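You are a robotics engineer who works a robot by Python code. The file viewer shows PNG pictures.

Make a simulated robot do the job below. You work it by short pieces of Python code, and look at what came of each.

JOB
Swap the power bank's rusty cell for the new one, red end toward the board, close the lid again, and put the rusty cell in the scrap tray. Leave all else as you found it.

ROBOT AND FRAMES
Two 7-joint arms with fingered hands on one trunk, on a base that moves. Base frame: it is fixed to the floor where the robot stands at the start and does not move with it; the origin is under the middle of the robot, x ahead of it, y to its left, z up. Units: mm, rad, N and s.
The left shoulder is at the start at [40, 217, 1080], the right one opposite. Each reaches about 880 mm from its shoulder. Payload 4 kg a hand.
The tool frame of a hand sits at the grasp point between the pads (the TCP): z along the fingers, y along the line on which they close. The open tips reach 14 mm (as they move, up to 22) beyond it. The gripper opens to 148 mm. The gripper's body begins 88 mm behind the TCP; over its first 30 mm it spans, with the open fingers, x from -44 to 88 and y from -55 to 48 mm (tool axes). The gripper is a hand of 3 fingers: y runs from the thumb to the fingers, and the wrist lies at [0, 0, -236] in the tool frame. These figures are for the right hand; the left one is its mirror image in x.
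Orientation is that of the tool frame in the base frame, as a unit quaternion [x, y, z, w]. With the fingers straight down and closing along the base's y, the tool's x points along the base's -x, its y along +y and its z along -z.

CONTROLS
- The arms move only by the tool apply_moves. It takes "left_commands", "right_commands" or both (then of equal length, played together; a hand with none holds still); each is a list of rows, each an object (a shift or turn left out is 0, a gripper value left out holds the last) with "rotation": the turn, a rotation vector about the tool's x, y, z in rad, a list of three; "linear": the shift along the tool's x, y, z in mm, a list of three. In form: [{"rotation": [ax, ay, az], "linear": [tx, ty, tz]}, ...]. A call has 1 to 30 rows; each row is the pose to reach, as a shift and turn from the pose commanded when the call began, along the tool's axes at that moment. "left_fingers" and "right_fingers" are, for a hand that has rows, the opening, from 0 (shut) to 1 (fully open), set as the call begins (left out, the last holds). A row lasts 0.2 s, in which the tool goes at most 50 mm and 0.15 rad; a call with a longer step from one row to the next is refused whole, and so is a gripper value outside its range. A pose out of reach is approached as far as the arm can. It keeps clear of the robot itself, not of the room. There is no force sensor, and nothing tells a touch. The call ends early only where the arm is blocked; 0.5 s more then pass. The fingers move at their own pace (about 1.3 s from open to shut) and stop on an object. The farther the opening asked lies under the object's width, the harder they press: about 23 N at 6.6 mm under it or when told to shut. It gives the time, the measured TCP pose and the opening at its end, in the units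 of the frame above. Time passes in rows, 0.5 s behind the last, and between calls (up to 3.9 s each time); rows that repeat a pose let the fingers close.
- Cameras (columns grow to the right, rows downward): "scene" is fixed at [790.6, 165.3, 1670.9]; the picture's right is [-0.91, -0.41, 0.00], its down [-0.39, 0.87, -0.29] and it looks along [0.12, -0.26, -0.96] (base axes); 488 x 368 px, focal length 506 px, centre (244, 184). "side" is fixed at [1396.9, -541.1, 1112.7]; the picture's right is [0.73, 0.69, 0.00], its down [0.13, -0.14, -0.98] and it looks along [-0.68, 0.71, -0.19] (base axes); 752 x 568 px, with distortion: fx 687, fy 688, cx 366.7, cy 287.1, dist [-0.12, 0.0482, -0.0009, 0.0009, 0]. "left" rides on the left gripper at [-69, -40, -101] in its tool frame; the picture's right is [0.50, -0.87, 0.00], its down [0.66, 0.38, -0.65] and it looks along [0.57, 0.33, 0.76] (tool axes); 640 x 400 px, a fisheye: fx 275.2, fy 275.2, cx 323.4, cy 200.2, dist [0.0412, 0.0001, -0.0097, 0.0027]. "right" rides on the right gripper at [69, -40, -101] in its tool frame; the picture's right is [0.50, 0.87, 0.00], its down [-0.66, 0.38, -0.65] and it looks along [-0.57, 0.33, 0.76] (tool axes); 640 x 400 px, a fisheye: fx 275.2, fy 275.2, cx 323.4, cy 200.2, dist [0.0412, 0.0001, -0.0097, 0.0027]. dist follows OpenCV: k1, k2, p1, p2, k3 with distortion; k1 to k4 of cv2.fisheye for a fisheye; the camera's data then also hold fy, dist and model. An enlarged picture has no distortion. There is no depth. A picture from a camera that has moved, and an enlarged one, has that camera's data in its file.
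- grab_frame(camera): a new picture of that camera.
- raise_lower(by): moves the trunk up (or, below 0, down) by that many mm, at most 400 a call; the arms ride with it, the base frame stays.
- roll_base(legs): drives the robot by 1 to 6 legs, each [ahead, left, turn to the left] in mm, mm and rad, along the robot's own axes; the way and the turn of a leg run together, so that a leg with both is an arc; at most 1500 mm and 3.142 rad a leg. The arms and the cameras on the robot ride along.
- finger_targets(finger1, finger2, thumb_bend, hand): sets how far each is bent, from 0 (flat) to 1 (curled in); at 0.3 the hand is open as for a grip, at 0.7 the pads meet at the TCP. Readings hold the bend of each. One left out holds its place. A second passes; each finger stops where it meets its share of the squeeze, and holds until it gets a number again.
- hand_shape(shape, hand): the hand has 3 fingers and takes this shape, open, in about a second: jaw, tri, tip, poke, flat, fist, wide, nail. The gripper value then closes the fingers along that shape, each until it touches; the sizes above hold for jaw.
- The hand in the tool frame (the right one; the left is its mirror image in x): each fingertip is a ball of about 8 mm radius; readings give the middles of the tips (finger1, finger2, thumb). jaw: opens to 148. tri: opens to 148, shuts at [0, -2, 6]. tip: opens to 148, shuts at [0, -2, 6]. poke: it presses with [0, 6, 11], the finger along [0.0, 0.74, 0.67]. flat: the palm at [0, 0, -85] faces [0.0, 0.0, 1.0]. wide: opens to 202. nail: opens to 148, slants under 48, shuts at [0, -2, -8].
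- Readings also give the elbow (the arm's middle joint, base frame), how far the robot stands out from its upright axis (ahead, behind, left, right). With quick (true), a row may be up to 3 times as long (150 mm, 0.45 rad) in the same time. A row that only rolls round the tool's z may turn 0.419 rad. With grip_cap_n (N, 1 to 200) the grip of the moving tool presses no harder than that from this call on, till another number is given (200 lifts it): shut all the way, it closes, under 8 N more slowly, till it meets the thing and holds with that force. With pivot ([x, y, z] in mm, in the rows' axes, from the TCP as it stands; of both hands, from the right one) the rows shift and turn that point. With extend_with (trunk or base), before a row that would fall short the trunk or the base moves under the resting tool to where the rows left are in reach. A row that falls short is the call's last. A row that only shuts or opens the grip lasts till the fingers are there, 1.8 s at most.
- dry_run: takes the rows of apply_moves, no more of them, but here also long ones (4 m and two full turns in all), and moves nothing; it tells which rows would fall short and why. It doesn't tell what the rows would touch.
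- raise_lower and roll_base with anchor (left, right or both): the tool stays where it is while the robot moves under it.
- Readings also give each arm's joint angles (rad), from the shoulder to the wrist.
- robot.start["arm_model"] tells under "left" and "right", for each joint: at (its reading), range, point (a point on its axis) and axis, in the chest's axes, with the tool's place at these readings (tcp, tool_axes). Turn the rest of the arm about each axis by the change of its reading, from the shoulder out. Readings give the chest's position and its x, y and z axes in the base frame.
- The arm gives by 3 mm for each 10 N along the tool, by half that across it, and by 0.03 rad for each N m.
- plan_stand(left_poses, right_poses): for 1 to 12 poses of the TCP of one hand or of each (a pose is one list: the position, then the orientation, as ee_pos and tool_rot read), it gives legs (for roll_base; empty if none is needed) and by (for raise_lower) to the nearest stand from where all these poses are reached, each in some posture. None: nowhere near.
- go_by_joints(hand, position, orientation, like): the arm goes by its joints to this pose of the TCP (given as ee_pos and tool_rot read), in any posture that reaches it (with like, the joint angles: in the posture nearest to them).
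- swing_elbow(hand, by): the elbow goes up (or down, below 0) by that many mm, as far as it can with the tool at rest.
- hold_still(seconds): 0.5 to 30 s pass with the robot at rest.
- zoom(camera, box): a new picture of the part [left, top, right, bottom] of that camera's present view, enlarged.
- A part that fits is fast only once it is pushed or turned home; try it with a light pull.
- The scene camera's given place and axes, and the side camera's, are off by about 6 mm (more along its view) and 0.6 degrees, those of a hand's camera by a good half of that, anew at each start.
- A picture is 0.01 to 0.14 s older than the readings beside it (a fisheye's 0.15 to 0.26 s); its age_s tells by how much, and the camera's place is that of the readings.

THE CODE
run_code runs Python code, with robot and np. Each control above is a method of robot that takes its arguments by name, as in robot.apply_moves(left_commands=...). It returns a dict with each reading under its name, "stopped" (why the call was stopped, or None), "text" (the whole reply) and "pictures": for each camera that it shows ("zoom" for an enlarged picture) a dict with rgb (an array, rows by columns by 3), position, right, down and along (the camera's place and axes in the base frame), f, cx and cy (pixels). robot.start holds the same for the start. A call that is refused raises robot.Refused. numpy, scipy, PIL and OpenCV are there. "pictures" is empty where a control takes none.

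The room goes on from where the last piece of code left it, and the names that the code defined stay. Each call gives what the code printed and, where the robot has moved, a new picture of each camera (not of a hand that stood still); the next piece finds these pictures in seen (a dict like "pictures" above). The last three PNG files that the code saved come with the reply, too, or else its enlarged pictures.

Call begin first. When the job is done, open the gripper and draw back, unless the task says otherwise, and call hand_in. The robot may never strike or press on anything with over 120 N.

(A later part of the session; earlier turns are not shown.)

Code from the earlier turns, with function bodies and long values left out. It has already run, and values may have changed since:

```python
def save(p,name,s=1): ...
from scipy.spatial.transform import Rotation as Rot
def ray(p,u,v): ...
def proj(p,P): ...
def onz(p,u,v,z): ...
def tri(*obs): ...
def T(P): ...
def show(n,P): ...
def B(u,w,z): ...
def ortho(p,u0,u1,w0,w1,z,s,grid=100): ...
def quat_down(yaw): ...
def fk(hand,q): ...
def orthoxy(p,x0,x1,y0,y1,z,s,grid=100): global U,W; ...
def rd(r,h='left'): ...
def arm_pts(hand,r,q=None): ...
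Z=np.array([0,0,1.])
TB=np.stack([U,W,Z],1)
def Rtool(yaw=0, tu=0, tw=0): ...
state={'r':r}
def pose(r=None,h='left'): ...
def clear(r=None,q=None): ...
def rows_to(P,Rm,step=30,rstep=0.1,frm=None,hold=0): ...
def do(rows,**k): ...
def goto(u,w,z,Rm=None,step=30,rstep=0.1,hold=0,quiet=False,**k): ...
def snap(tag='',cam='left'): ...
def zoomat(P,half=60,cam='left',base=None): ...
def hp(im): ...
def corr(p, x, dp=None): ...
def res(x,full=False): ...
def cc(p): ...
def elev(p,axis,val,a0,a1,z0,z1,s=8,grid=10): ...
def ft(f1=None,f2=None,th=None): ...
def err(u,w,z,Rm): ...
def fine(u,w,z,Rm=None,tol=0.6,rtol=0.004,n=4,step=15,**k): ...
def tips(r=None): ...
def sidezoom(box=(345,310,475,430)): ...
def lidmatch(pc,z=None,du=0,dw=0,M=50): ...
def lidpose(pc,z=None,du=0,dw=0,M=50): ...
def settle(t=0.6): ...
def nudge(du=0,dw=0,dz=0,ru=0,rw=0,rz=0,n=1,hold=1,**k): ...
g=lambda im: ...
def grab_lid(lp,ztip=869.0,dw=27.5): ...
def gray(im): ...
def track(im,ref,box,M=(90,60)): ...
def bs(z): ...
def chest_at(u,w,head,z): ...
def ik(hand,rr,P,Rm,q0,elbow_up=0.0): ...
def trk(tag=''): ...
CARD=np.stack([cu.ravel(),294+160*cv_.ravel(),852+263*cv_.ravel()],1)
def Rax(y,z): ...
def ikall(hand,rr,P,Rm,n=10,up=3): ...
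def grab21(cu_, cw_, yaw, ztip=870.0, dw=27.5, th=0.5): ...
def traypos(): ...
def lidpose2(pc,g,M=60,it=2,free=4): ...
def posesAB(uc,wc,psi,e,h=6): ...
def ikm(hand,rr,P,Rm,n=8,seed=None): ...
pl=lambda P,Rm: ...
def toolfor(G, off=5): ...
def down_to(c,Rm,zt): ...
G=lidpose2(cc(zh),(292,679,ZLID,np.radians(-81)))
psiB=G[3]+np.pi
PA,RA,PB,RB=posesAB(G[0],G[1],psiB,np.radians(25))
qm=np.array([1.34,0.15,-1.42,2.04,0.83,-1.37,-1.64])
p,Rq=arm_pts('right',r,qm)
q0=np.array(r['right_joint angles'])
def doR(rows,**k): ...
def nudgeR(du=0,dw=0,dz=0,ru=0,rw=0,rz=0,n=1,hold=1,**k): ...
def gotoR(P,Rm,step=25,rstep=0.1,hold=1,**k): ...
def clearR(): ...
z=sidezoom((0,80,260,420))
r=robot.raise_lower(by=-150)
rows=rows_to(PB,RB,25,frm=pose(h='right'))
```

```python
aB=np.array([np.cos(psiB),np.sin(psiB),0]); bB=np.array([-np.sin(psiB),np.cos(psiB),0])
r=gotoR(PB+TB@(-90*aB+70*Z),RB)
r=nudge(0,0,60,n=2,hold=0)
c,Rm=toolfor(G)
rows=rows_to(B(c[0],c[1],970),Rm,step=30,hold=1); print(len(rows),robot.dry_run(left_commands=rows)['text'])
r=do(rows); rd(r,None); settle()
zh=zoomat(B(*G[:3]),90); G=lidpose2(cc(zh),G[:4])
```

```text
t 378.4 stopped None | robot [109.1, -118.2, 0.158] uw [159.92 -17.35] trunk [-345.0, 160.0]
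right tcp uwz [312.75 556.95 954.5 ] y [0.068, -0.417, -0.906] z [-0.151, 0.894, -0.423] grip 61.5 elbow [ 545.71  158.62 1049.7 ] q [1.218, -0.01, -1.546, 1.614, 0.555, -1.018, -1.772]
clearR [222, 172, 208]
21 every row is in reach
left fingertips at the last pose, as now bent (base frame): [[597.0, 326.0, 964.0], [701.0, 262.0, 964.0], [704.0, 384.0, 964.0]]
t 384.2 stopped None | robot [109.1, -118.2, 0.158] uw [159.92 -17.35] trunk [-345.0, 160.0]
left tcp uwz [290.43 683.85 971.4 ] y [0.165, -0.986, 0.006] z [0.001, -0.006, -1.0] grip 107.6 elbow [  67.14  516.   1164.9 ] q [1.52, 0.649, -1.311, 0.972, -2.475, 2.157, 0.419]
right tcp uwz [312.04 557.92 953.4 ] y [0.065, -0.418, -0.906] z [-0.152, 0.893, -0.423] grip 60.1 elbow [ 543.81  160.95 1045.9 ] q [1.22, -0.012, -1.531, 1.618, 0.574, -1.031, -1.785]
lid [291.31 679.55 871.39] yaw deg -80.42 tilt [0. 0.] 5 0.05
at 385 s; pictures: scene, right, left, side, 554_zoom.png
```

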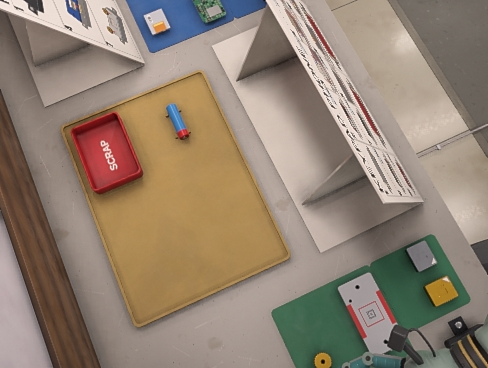

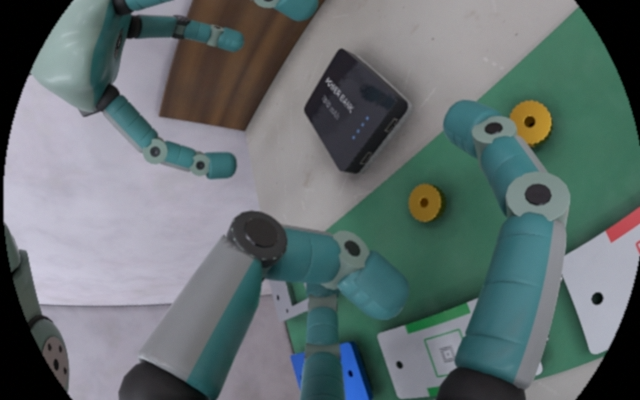

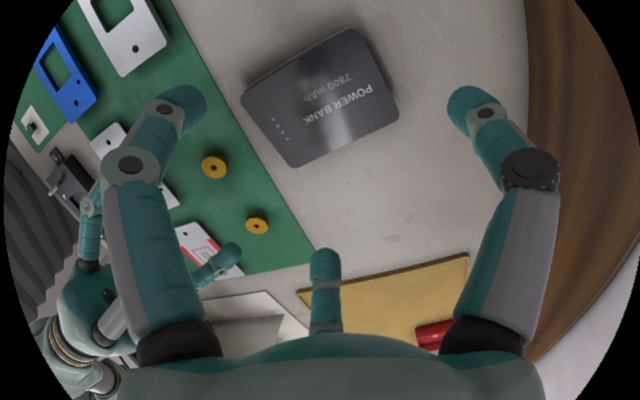

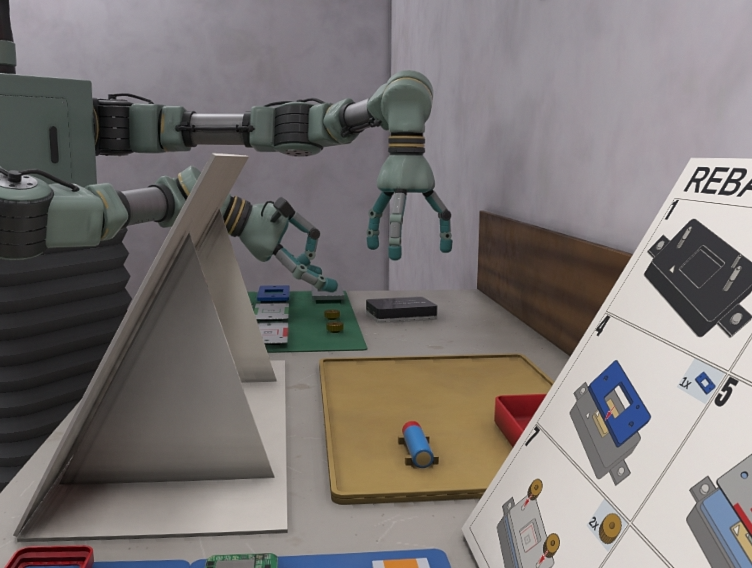

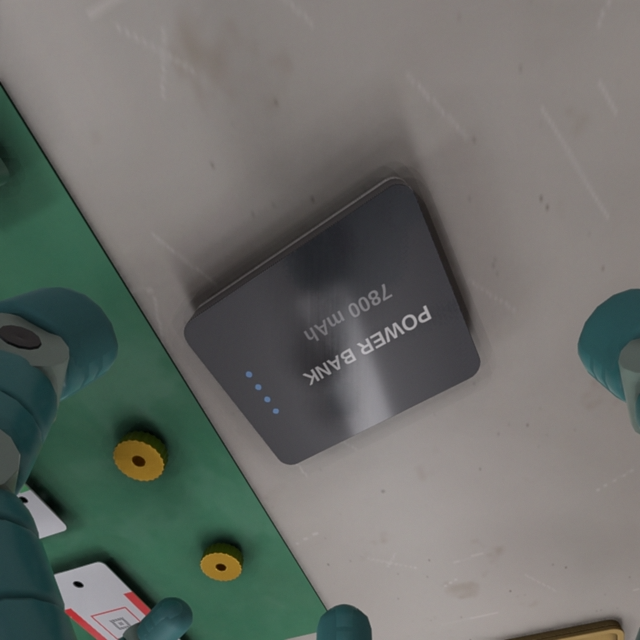

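```python
ft(0.39,0.39,0.39); settle(0.6)
c,Rm=toolfor(G,8); down_to(c,Rm,G[2]-7+6)
ft(0.43,0.43,0.42); settle(0.6)
ft(0.6,0.6,None); settle(1)
ft(None,None,0.48); r=settle(1.2); print(r['left_bend'],r['left_fingertips'])
r=nudge(0,0,10.5,n=5,hold=2); settle(); rd(state['r'])
zh=zoomat(B(*G[:3]),120); G2=lidpose2(cc(zh),(G[0],G[1],G[2]+10,G[3]),free=6)
BX=(330,255,450,345); z=sidezoom(BX); save(z,'z1.png',1.5)
```

```text
[0.39, 0.39, 0.38] [[-57.5, 33.0, 6.2], [56.8, 32.5, 6.2], [-0.6, -64.7, 5.4]] 98.0 None
err [0.56 1.   0.51] [3.61 1.71 1.48] [473, 346, 346]
[0.43, 0.43, 0.41] [[-49.9, 29.0, 6.1], [51.6, 30.1, 6.5], [-0.2, -60.0, 5.7]] 87.5 None
[0.47, 0.47, 0.43] [[-44.5, 22.1, 7.2], [45.2, 21.9, 7.1], [-0.2, -60.0, 5.7]] 78.8 None
[0.46, 0.46, 0.47] [[-45.2, 23.5, 6.5], [46.1, 24.4, 6.3], [0.8, -50.2, 5.8]] 73.1 None
[0.46, 0.46, 0.48] [[-45.5, 25.1, 6.7], [44.5, 24.5, 7.0], [0.9, -49.6, 5.6]]
t 402.3 stopped None | robot [109.1, -118.2, 0.158] uw [159.92 -17.35] trunk [-341.0, 164.0]
left tcp uwz [289.37 688.1  880.3 ] y [0.167, -0.986, 0.002] z [-0.001, -0.003, -1.0] grip 72.3 elbow [  72.2   511.12 1110.2 ] q [1.351, 0.625, -1.257, 0.927, -2.459, 1.963, 0.489]
lid [291.75 679.77 881.29] yaw deg -80.96 tilt [0.03 0.01] 5 0.01
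at 402 s; pictures: scene, left, side, z1.png
```

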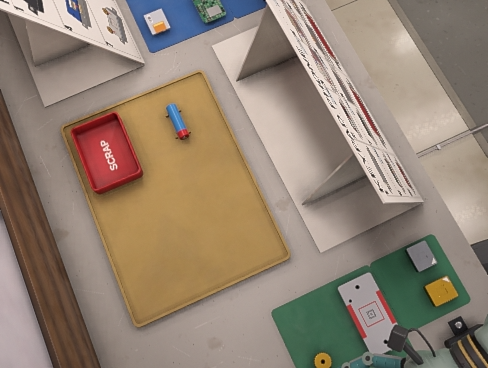

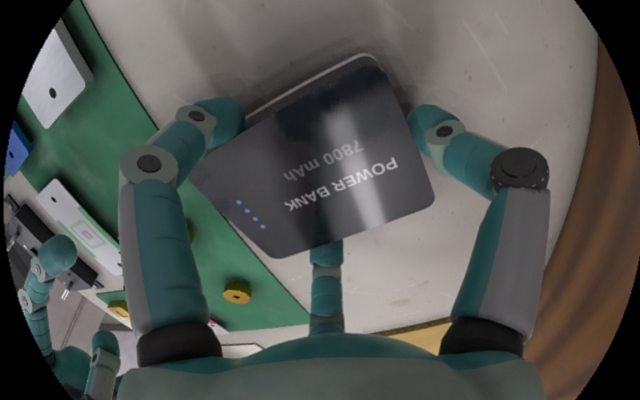

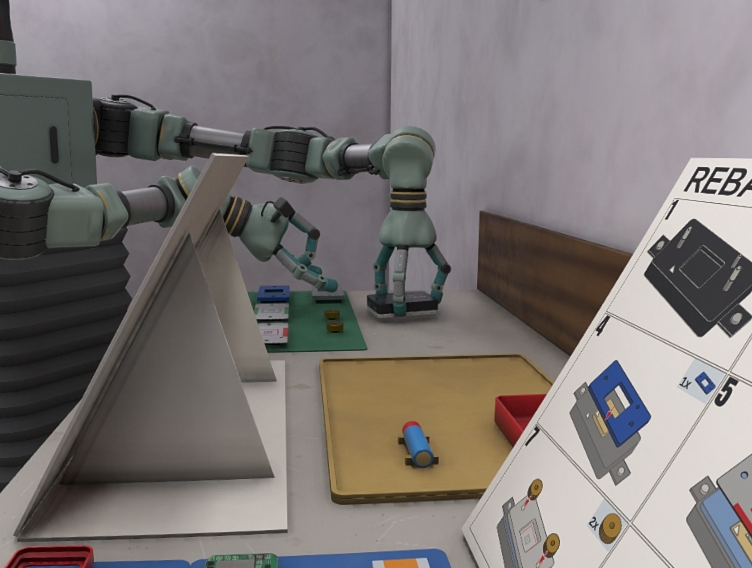

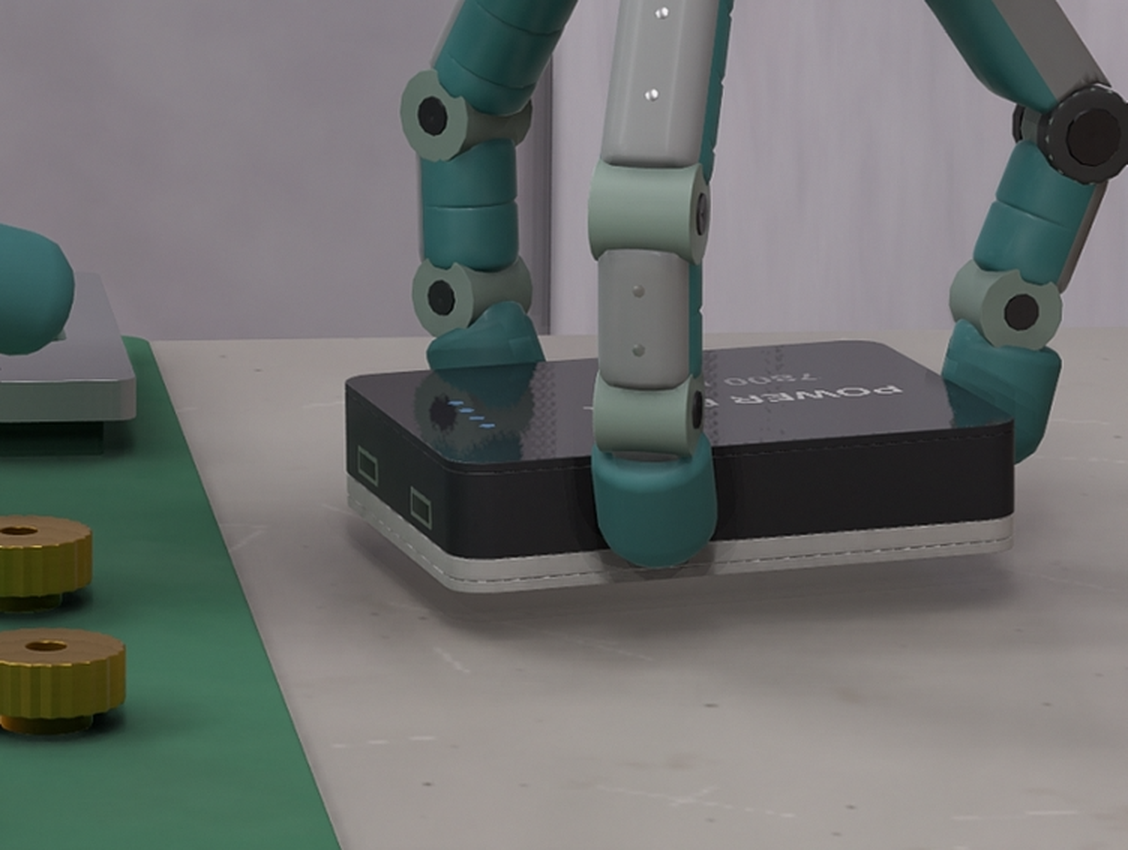

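```python
r=nudge(0,0,6,n=3,hold=2); settle()
zh=zoomat(B(*G2[:3]),120); G2=lidpose2(cc(zh),(G2[0],G2[1],G2[2]+6,G2[3]),free=6)
def ftR(f1=None,f2=None,th=None):
    k={n:v for n,v in dict(finger1=f1,finger2=f2,thumb_bend=th).items() if v is not None}
    r=robot.finger_targets(hand='right',**k); state['r']=r
    print('R',r['right_bend'],r['right_fingertips'],r['stopped']); return r
def tipsR():
    r=state['r']; P,Rm=pose(r,'right'); return (np.array(r['right_fingertips'])@Rm.T+P)@TB
def Rlid(y): return Rot.from_rotvec([y[4],y[5],0]).as_matrix()@Rot.from_rotvec([0,0,y[3]]).as_matrix()
def inlid(P,y): return (np.atleast_2d(P)-y[:3])@Rlid(y)   # x toward USB end, z from lid top
ftR(0.40,0.40,None)
tipT=G2[:3]+Rlid(G2)@[42,0,-23.2+3.3]; print('tip target',tipT)
psiB=G2[3]+np.pi; aB=np.array([np.cos(psiB),np.sin(psiB),0]); e=np.radians(25)
RB=Rax(-Z,np.cos(e)*aB-np.sin(e)*Z); PB=TB@tipT-RB@[0,23,6]
rows=rows_to(PB,RB,12,frm=pose(h='right')); print(robot.dry_run(right_commands=rows)['text'])
r=gotoR(PB-RB[:,2]*45+[0,0,8],RB,step=15)
r=gotoR(PB-RB[:,2]*18+[0,0,2],RB,step=8,hold=2); settle()
print(inlid(tipsR(),G2))
z=sidezoom(BX); save(z,'z1.png',1.5)
```

```text
lid [291.48 681.03 888.02] yaw deg -80.9 tilt [0.03 0.01] 5 0.01
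R [0.4, 0.4, 1.0] [[55.8, 32.4, 5.6], [-56.1, 31.1, 5.3], [0.0, 27.1, -43.3]] None
tip target [297.89 640.09 866.99]
every row is in reach
right fingertips at the last pose, as now bent (base frame): [[692.0, 253.0, 860.0], [597.0, 312.0, 860.0], [622.0, 247.0, 885.0]]
t 408.5 stopped None | robot [109.1, -118.2, 0.158] uw [159.92 -17.35] trunk [-341.0, 164.0]
right tcp uwz [304.95 602.7  919.  ] y [0.073, -0.413, -0.908] z [-0.149, 0.895, -0.42] grip 59.0 elbow [ 506.51  181.5  1035.5 ] q [1.196, -0.126, -1.573, 1.344, 0.492, -0.838, -1.855]
clearR [202, 158, 209]
t 410.5 stopped None | robot [109.1, -118.2, 0.158] uw [159.92 -17.35] trunk [-341.0, 164.0]
right tcp uwz [300.37 628.95 900.3 ] y [0.071, -0.415, -0.907] z [-0.142, 0.896, -0.421] grip 59.2 elbow [ 478.37  191.85 1037.1 ] q [1.18, -0.209, -1.595, 1.152, 0.454, -0.716, -1.89]
clearR [197, 159, 217]
[[ 61.87  56.75 -17.05]
 [ 61.67 -55.16 -17.03]
 [102.41   0.79   8.03]]
at 411 s; pictures: scene, right, left, side, z1.png
```

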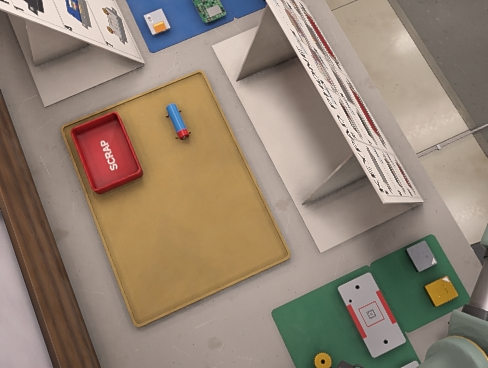

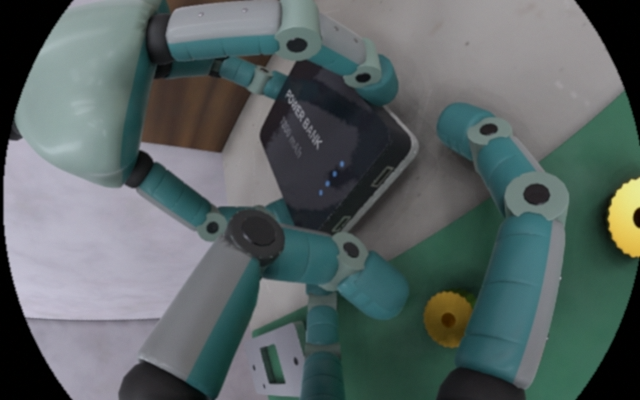

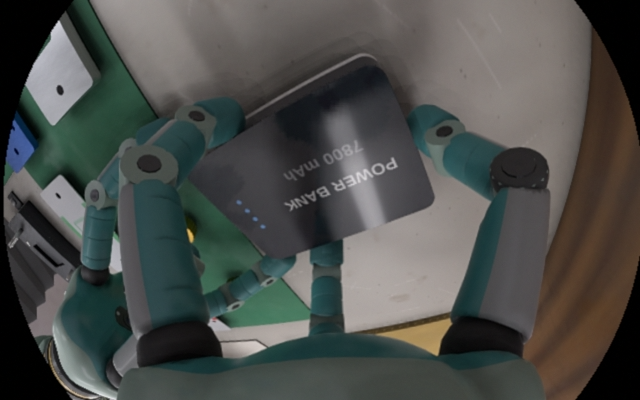

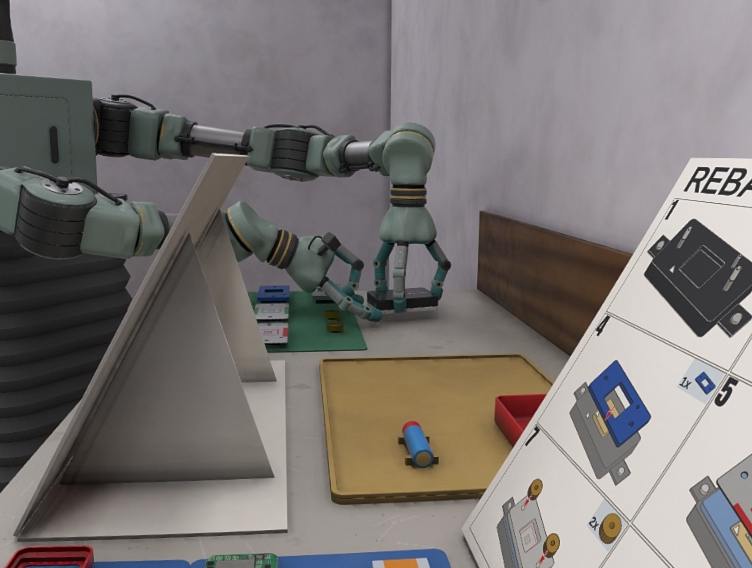

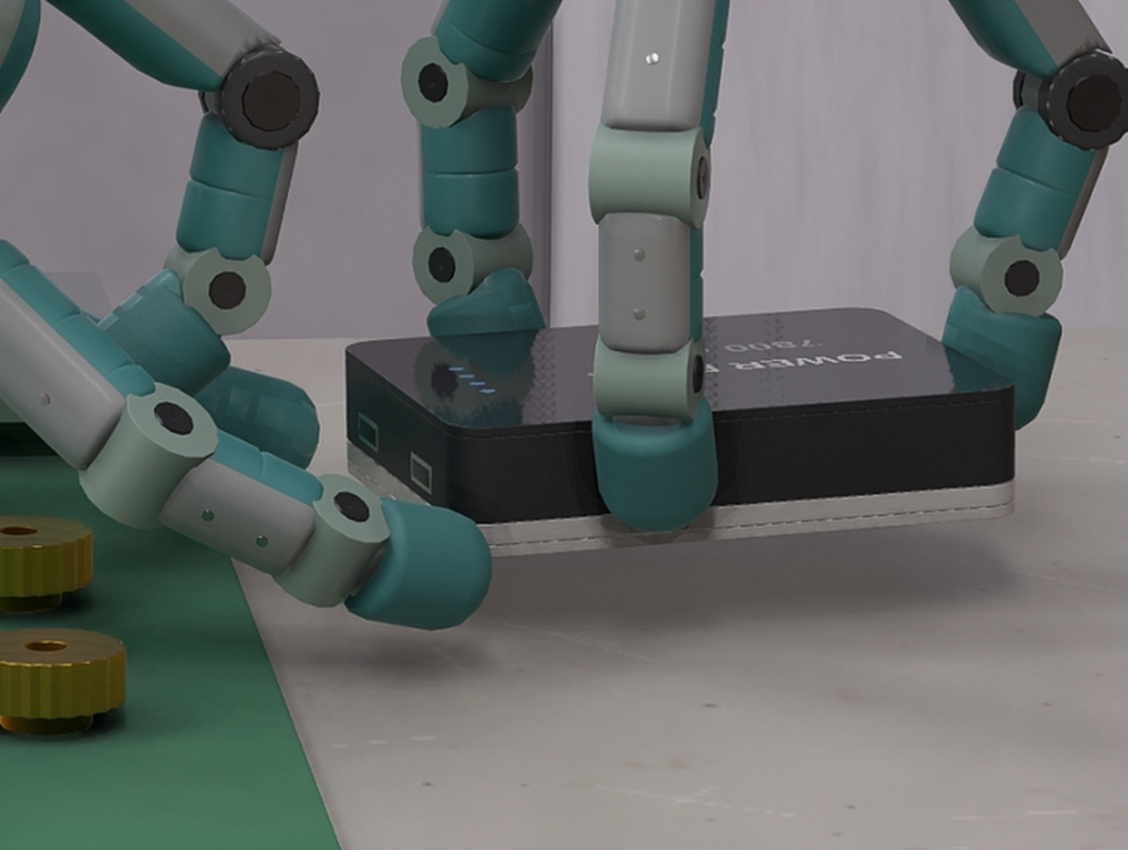

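```python
r=gotoR(PB,RB,step=5,hold=2); settle()
ftR(0.43,0.43,None); settle()
print(inlid(tipsR(),G2), T(pose(h='right')[0])-T(PB))
z=sidezoom(BX); save(z,'z1.png',1.5)
def zoomR(P,half=70):
    b=robot.grab_frame(camera='right')['pictures']['right']; z=zoomat(P,half,cam='right',base=b); z['pose']=pose(h='right'); return z
zr=zoomR(TB@tipT,90); save(zr,'z2.png',1.3)
```

```text
t 413.0 stopped None | robot [109.1, -118.2, 0.158] uw [159.92 -17.35] trunk [-341.0, 164.0]
right tcp uwz [296.88 645.42 890.8 ] y [0.061, -0.422, -0.905] z [-0.138, 0.894, -0.426] grip 58.2 elbow [ 460.01  197.99 1037.7 ] q [1.18, -0.267, -1.613, 1.025, 0.456, -0.639, -1.916]
clearR [199, 164, 225]
R [0.43, 0.43, 1.0] [[51.0, 29.1, 6.4], [-50.1, 28.9, 6.1], [0.1, 28.1, -41.0]] None
[[ 43.54  49.42 -26.06]
 [ 42.69 -51.28 -26.87]
 [ 82.25  -2.34  -6.26]] [-1.3   1.45 -1.47]
at 416 s; pictures: scene, right, side, z1.png, z2.png
```

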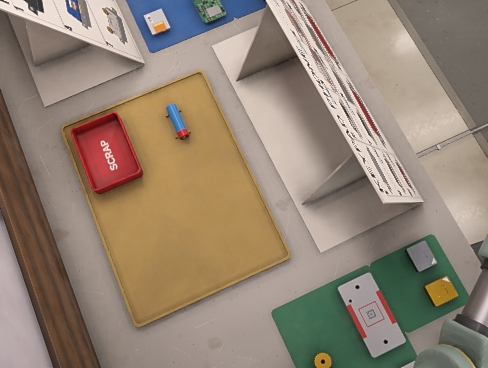

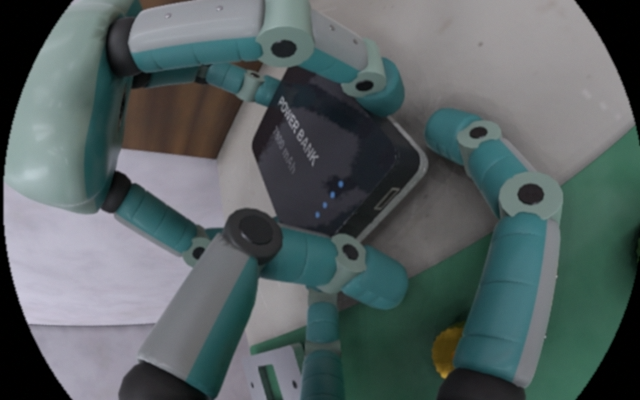

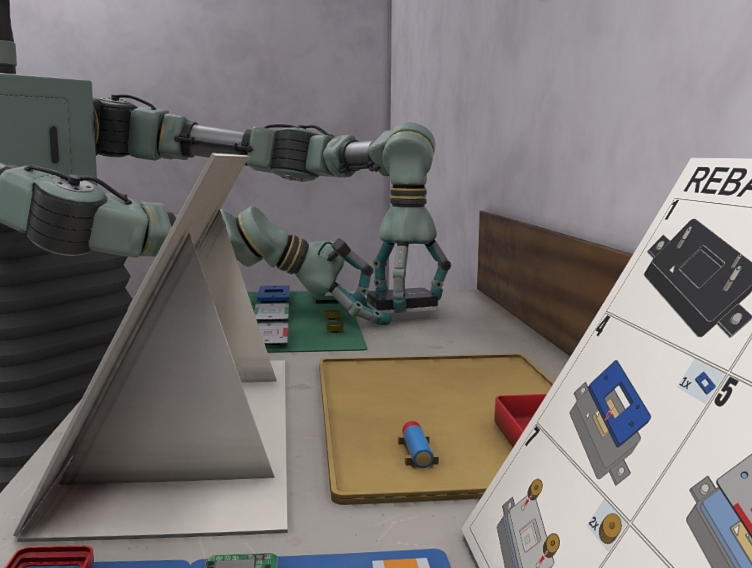

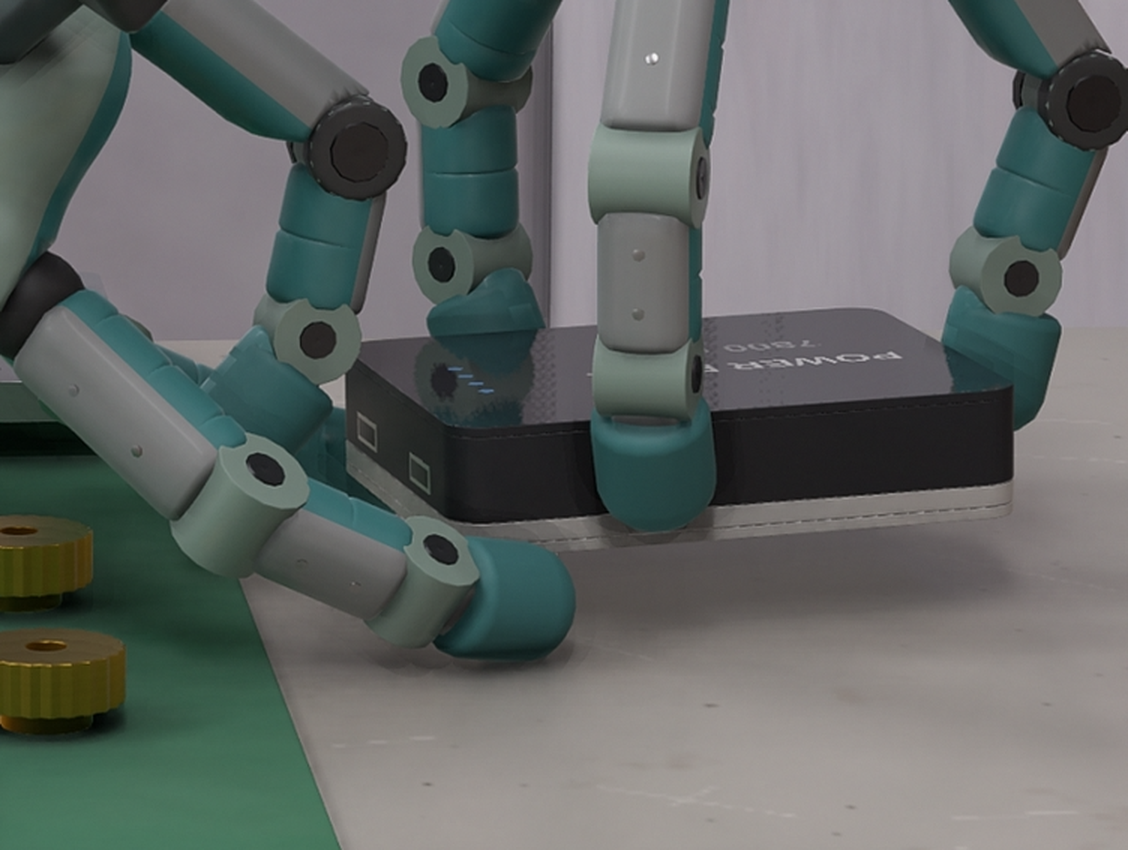

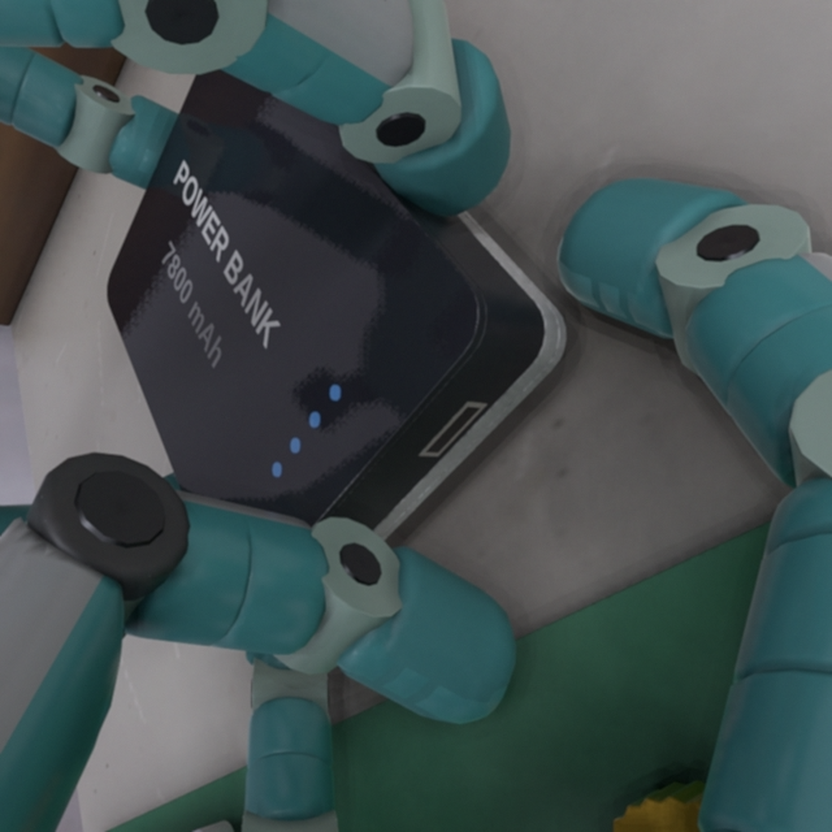

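```python
r=nudgeR(1.0,0,5,n=2,hold=2); settle(); print(inlid(tipsR(),G2))
z0=sidezoom(BX)
ftR(0.6,0.6,None); r=settle(1.5); print(r['right_fingertips'],r['left_fingertips']); print(inlid(tipsR(),G2))
z=sidezoom(BX); save(np.vstack([z0['rgb'][180:480],z['rgb'][180:480]]),'z1.png',1.6)
zr=zoomR(TB@tipT,90); save(zr,'z2.png',1.3)
```

```text
[[ 44.09  51.24 -20.03]
 [ 43.24 -49.45 -20.84]
 [ 82.54   0.19  -0.36]]
R [0.47, 0.46, 1.0] [[45.4, 22.9, 6.6], [-46.0, 23.8, 6.4], [0.8, 27.6, -38.9]] None
[[45.4, 22.9, 6.6], [-46.0, 23.8, 6.4], [0.8, 27.6, -38.9]] [[-44.9, 25.2, 7.8], [46.5, 24.5, 8.0], [-0.5, -50.1, 6.5]]
[[ 41.83  45.53 -14.8 ]
 [ 41.55 -45.87 -15.76]
 [ 84.11   0.48   1.47]]
at 420 s; pictures: scene, right, side, z1.png, z2.png
```

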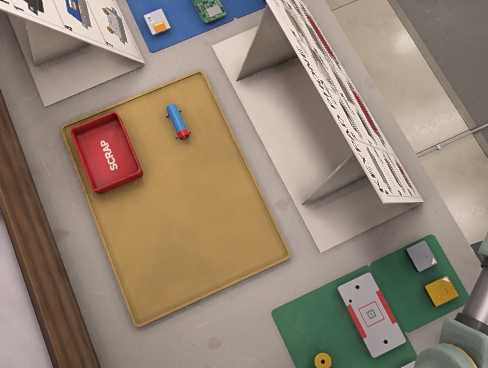

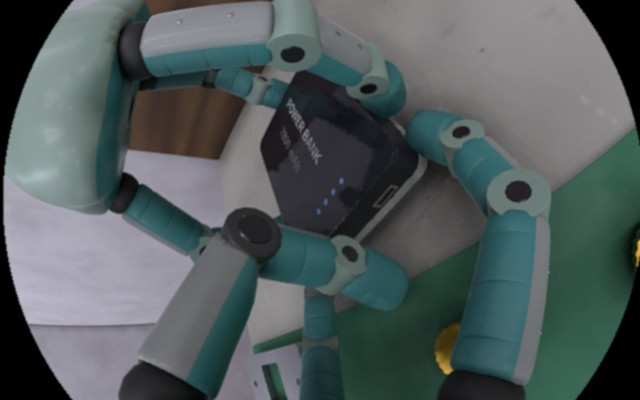

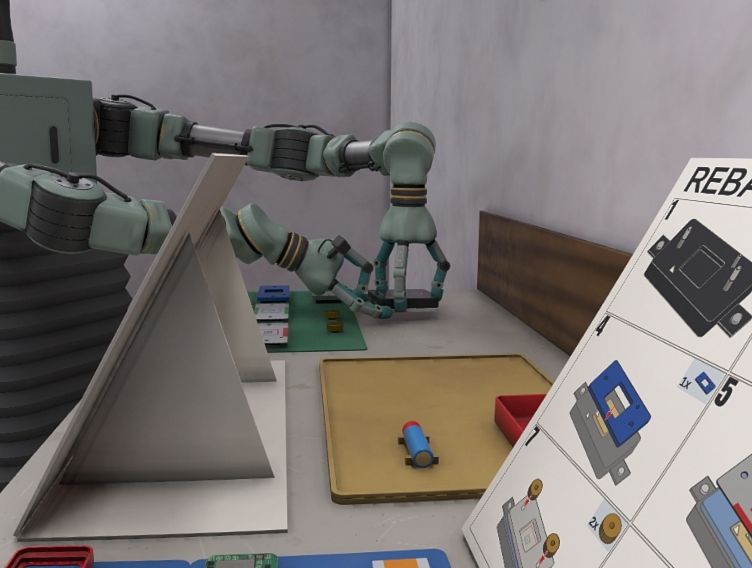

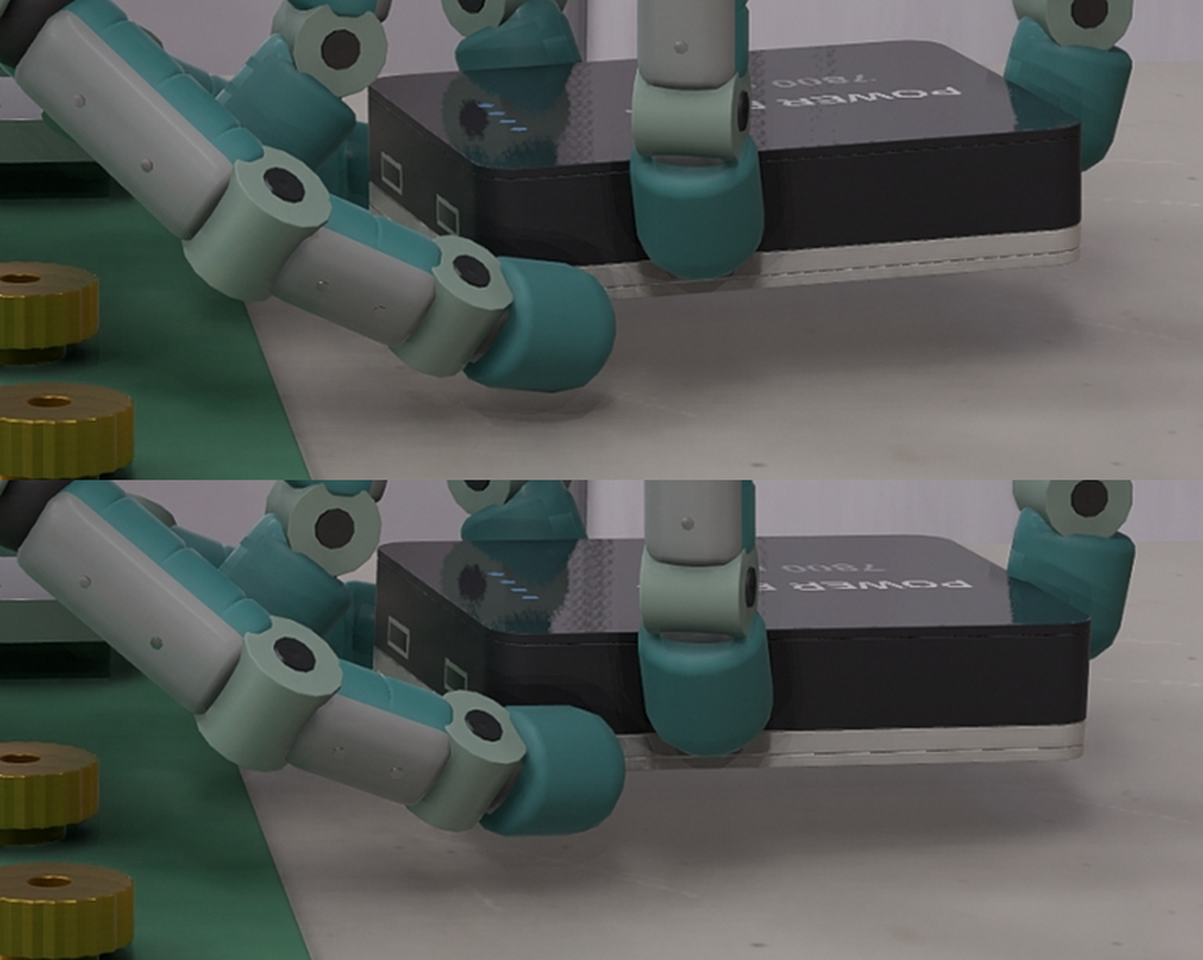

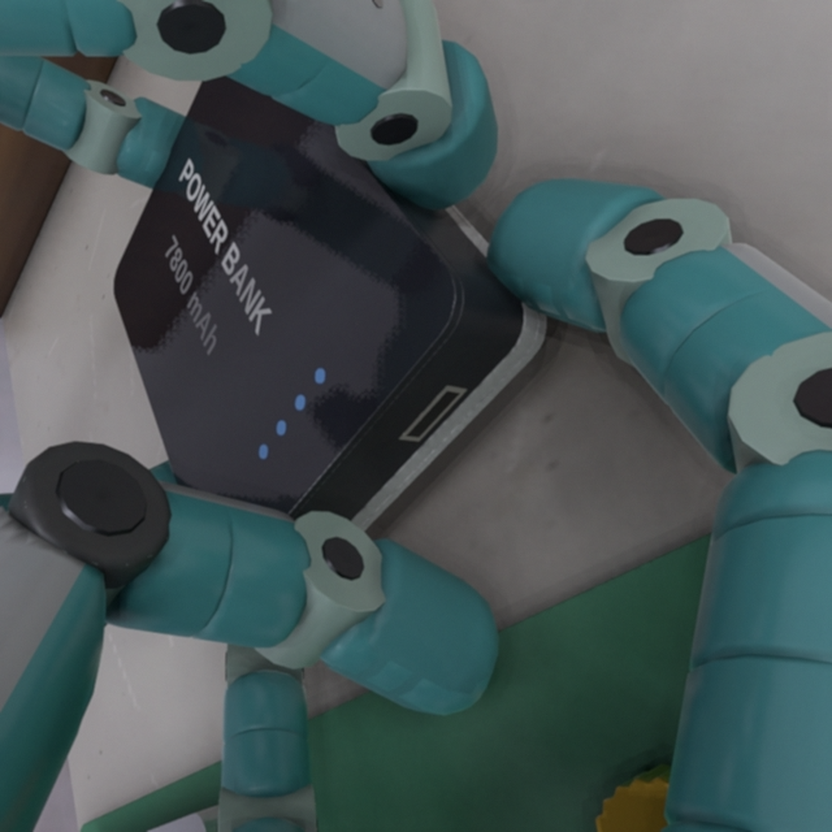

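```python
zs=[]
for i in range(4):
    r=nudge(0,0,2,n=2,hold=1); z=sidezoom(BX); zs.append(z)
    print(T(pose()[0]),T(pose(h='right')[0]),r['left_fingertips'],r['right_fingertips'],r['stopped'])
save(np.vstack([q['rgb'][170:440,180:740] for q in zs]),'z1.png',1.3)
```

```text
[290.5  690.15 888.1 ] [297.64 644.09 895.  ] [[-44.9, 25.2, 7.8], [46.5, 24.5, 8.0], [0.6, -49.0, 5.9]] [[45.4, 22.9, 6.6], [-46.0, 23.8, 6.4], [0.8, 27.6, -38.9]] None
[288.97 689.47 890.4 ] [297.71 644.01 895.3 ] [[-44.9, 25.2, 7.8], [46.5, 24.5, 8.0], [0.6, -49.0, 5.9]] [[45.4, 22.9, 6.6], [-46.3, 22.2, 7.5], [0.8, 27.6, -38.9]] None
[289.32 689.38 891.9 ] [297.48 643.82 895.4 ] [[-44.9, 25.2, 7.8], [46.5, 24.5, 8.0], [0.6, -49.0, 5.9]] [[45.2, 21.5, 6.2], [-46.1, 22.1, 6.6], [0.8, 27.6, -38.9]] None
[288.36 689.87 892.8 ] [297.41 643.75 895.5 ] [[-44.9, 25.2, 7.8], [46.5, 24.5, 8.0], [0.6, -49.0, 5.9]] [[44.9, 21.4, 7.5], [-46.1, 22.1, 6.6], [0.8, 27.6, -38.9]] None
at 423 s; pictures: scene, left, side, z1.png
```

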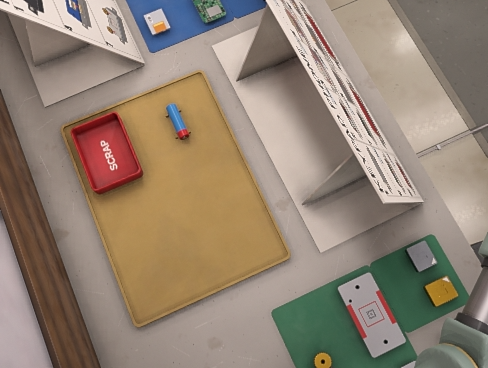

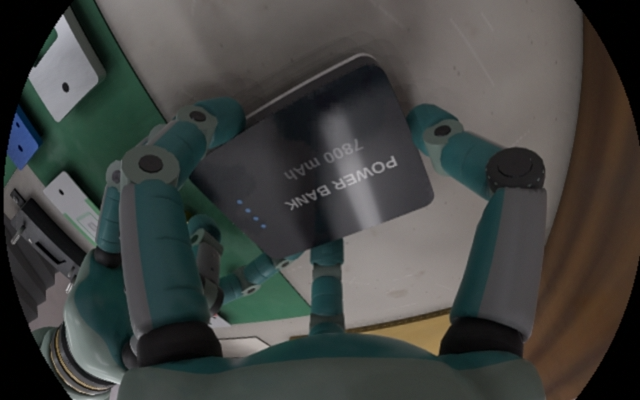

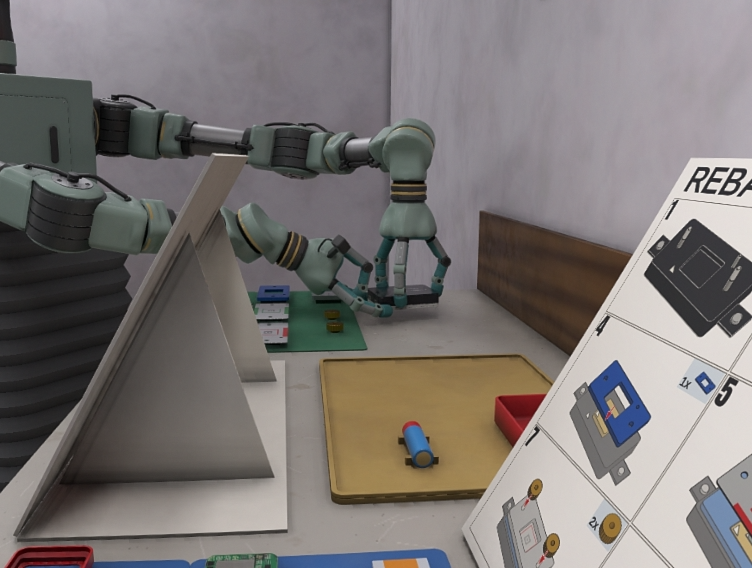

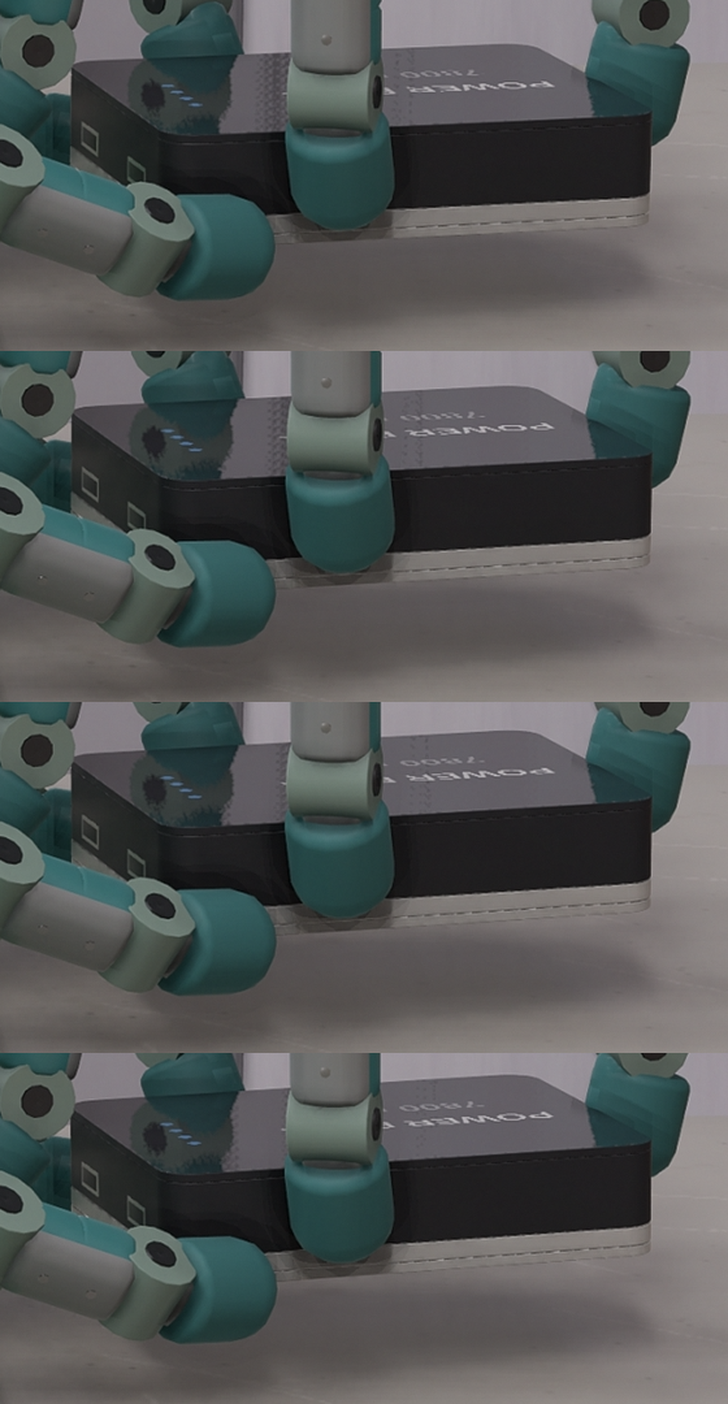

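```python
zs=[]
for i in range(3):
    r=nudge(0,0,2,n=2,hold=1); z=sidezoom(BX); zs.append(z)
    print(T(pose()[0]),T(pose(h='right')[0]),r['left_fingertips'],r['right_fingertips'],r['stopped'])
save(np.vstack([q['rgb'][140:440,180:740] for q in zs]),'z1.png',1.4)
```

```text
[288.69 689.49 894.9 ] [298.31 645.6  894.1 ] [[-44.9, 25.2, 7.8], [46.5, 24.5, 8.0], [0.6, -49.0, 5.9]] [[44.9, 21.4, 7.5], [-46.1, 21.8, 7.3], [0.8, 27.6, -38.9]] None
[288.52 689.08 896.9 ] [298.17 645.61 894.5 ] [[-44.9, 25.2, 7.8], [45.9, 25.6, 8.4], [0.6, -49.0, 5.9]] [[44.9, 21.4, 7.5], [-46.1, 21.8, 7.3], [0.8, 27.6, -38.9]] None
[288.73 690.06 898.4 ] [297.33 643.69 896.8 ] [[-44.9, 25.2, 7.8], [45.9, 25.6, 8.4], [0.6, -49.0, 5.9]] [[45.4, 20.2, 6.9], [-45.9, 19.9, 6.1], [0.8, 27.6, -38.9]] None
at 425 s; pictures: scene, left, side, z1.png
```

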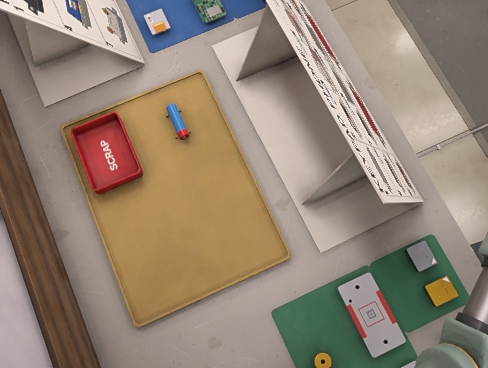

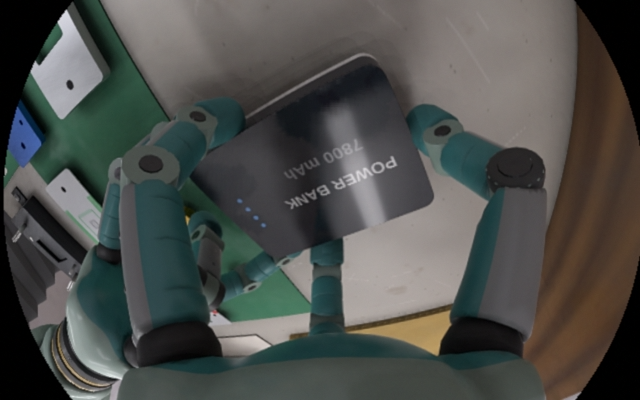

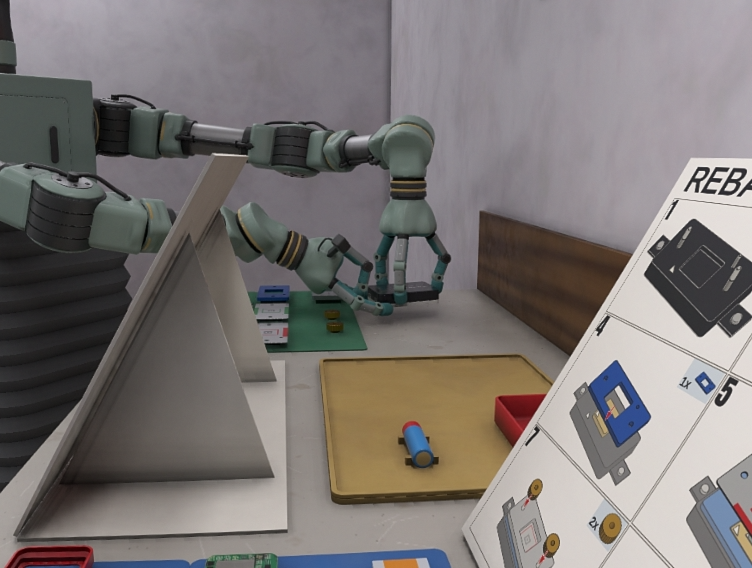

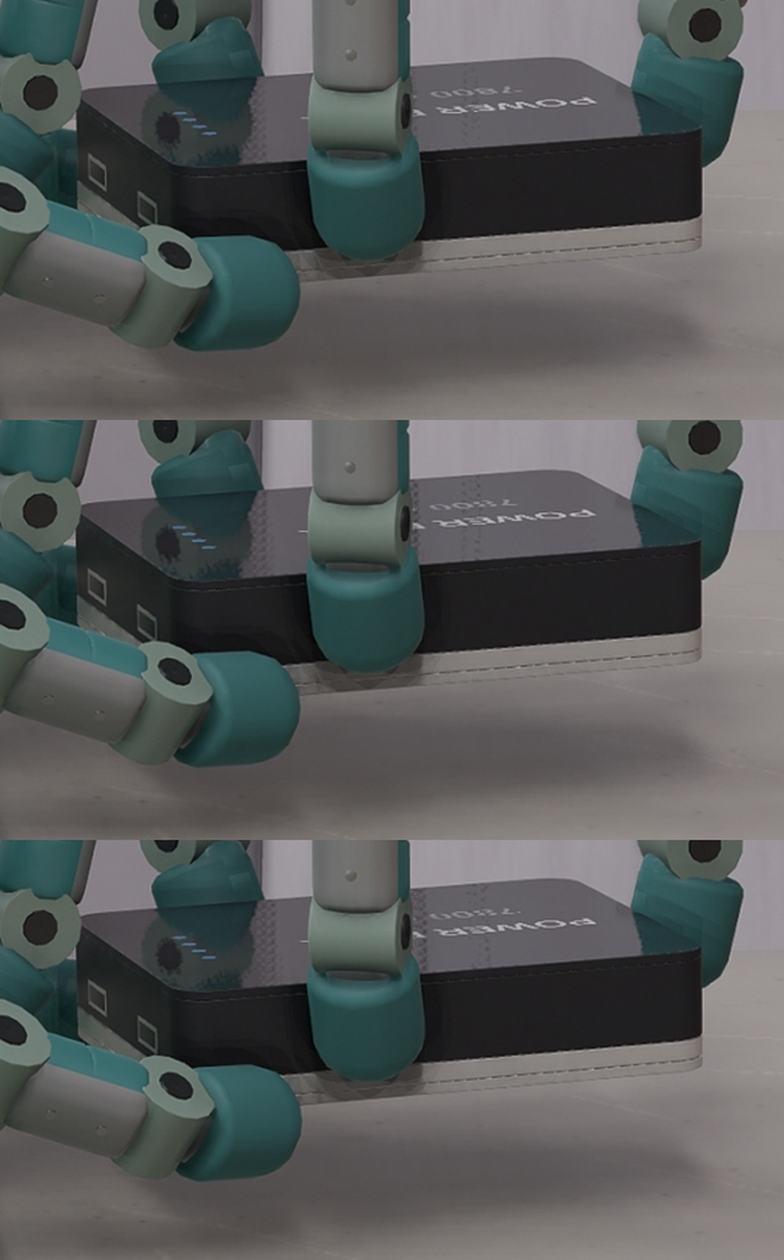

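```python
zs=[]
for i in range(3):
    r=nudgeR(0,0,-2,n=2,hold=1); z=sidezoom(BX); zs.append(z)
    print(T(pose()[0]),T(pose(h='right')[0]),r['left_fingertips'],r['right_fingertips'],r['stopped'])
save(np.vstack([q['rgb'][140:440,180:740] for q in zs]),'z1.png',1.4)
```

```text
[289.49 687.81 901.9 ] [298.49 645.09 891.8 ] [[-44.4, 26.5, 7.9], [45.9, 25.6, 8.4], [0.3, -48.1, 5.7]] [[26.8, 18.9, 5.0], [-26.7, 18.9, 6.0], [0.8, 27.6, -38.9]] None
[289.34 687.68 901.9 ] [297.49 643.96 889.2 ] [[-44.4, 26.5, 7.9], [45.9, 25.6, 8.4], [0.3, -48.1, 5.7]] [[24.8, 15.3, 4.7], [-24.3, 16.0, 4.2], [0.8, 27.6, -38.9]] None
[289.2  687.69 901.5 ] [297.14 644.05 889.  ] [[-44.4, 26.5, 7.9], [45.9, 25.6, 8.4], [0.3, -48.1, 5.7]] [[25.1, 14.8, 4.7], [-24.5, 15.3, 4.0], [0.8, 27.6, -38.9]] None
at 428 s; pictures: scene, right, side, z1.png
```

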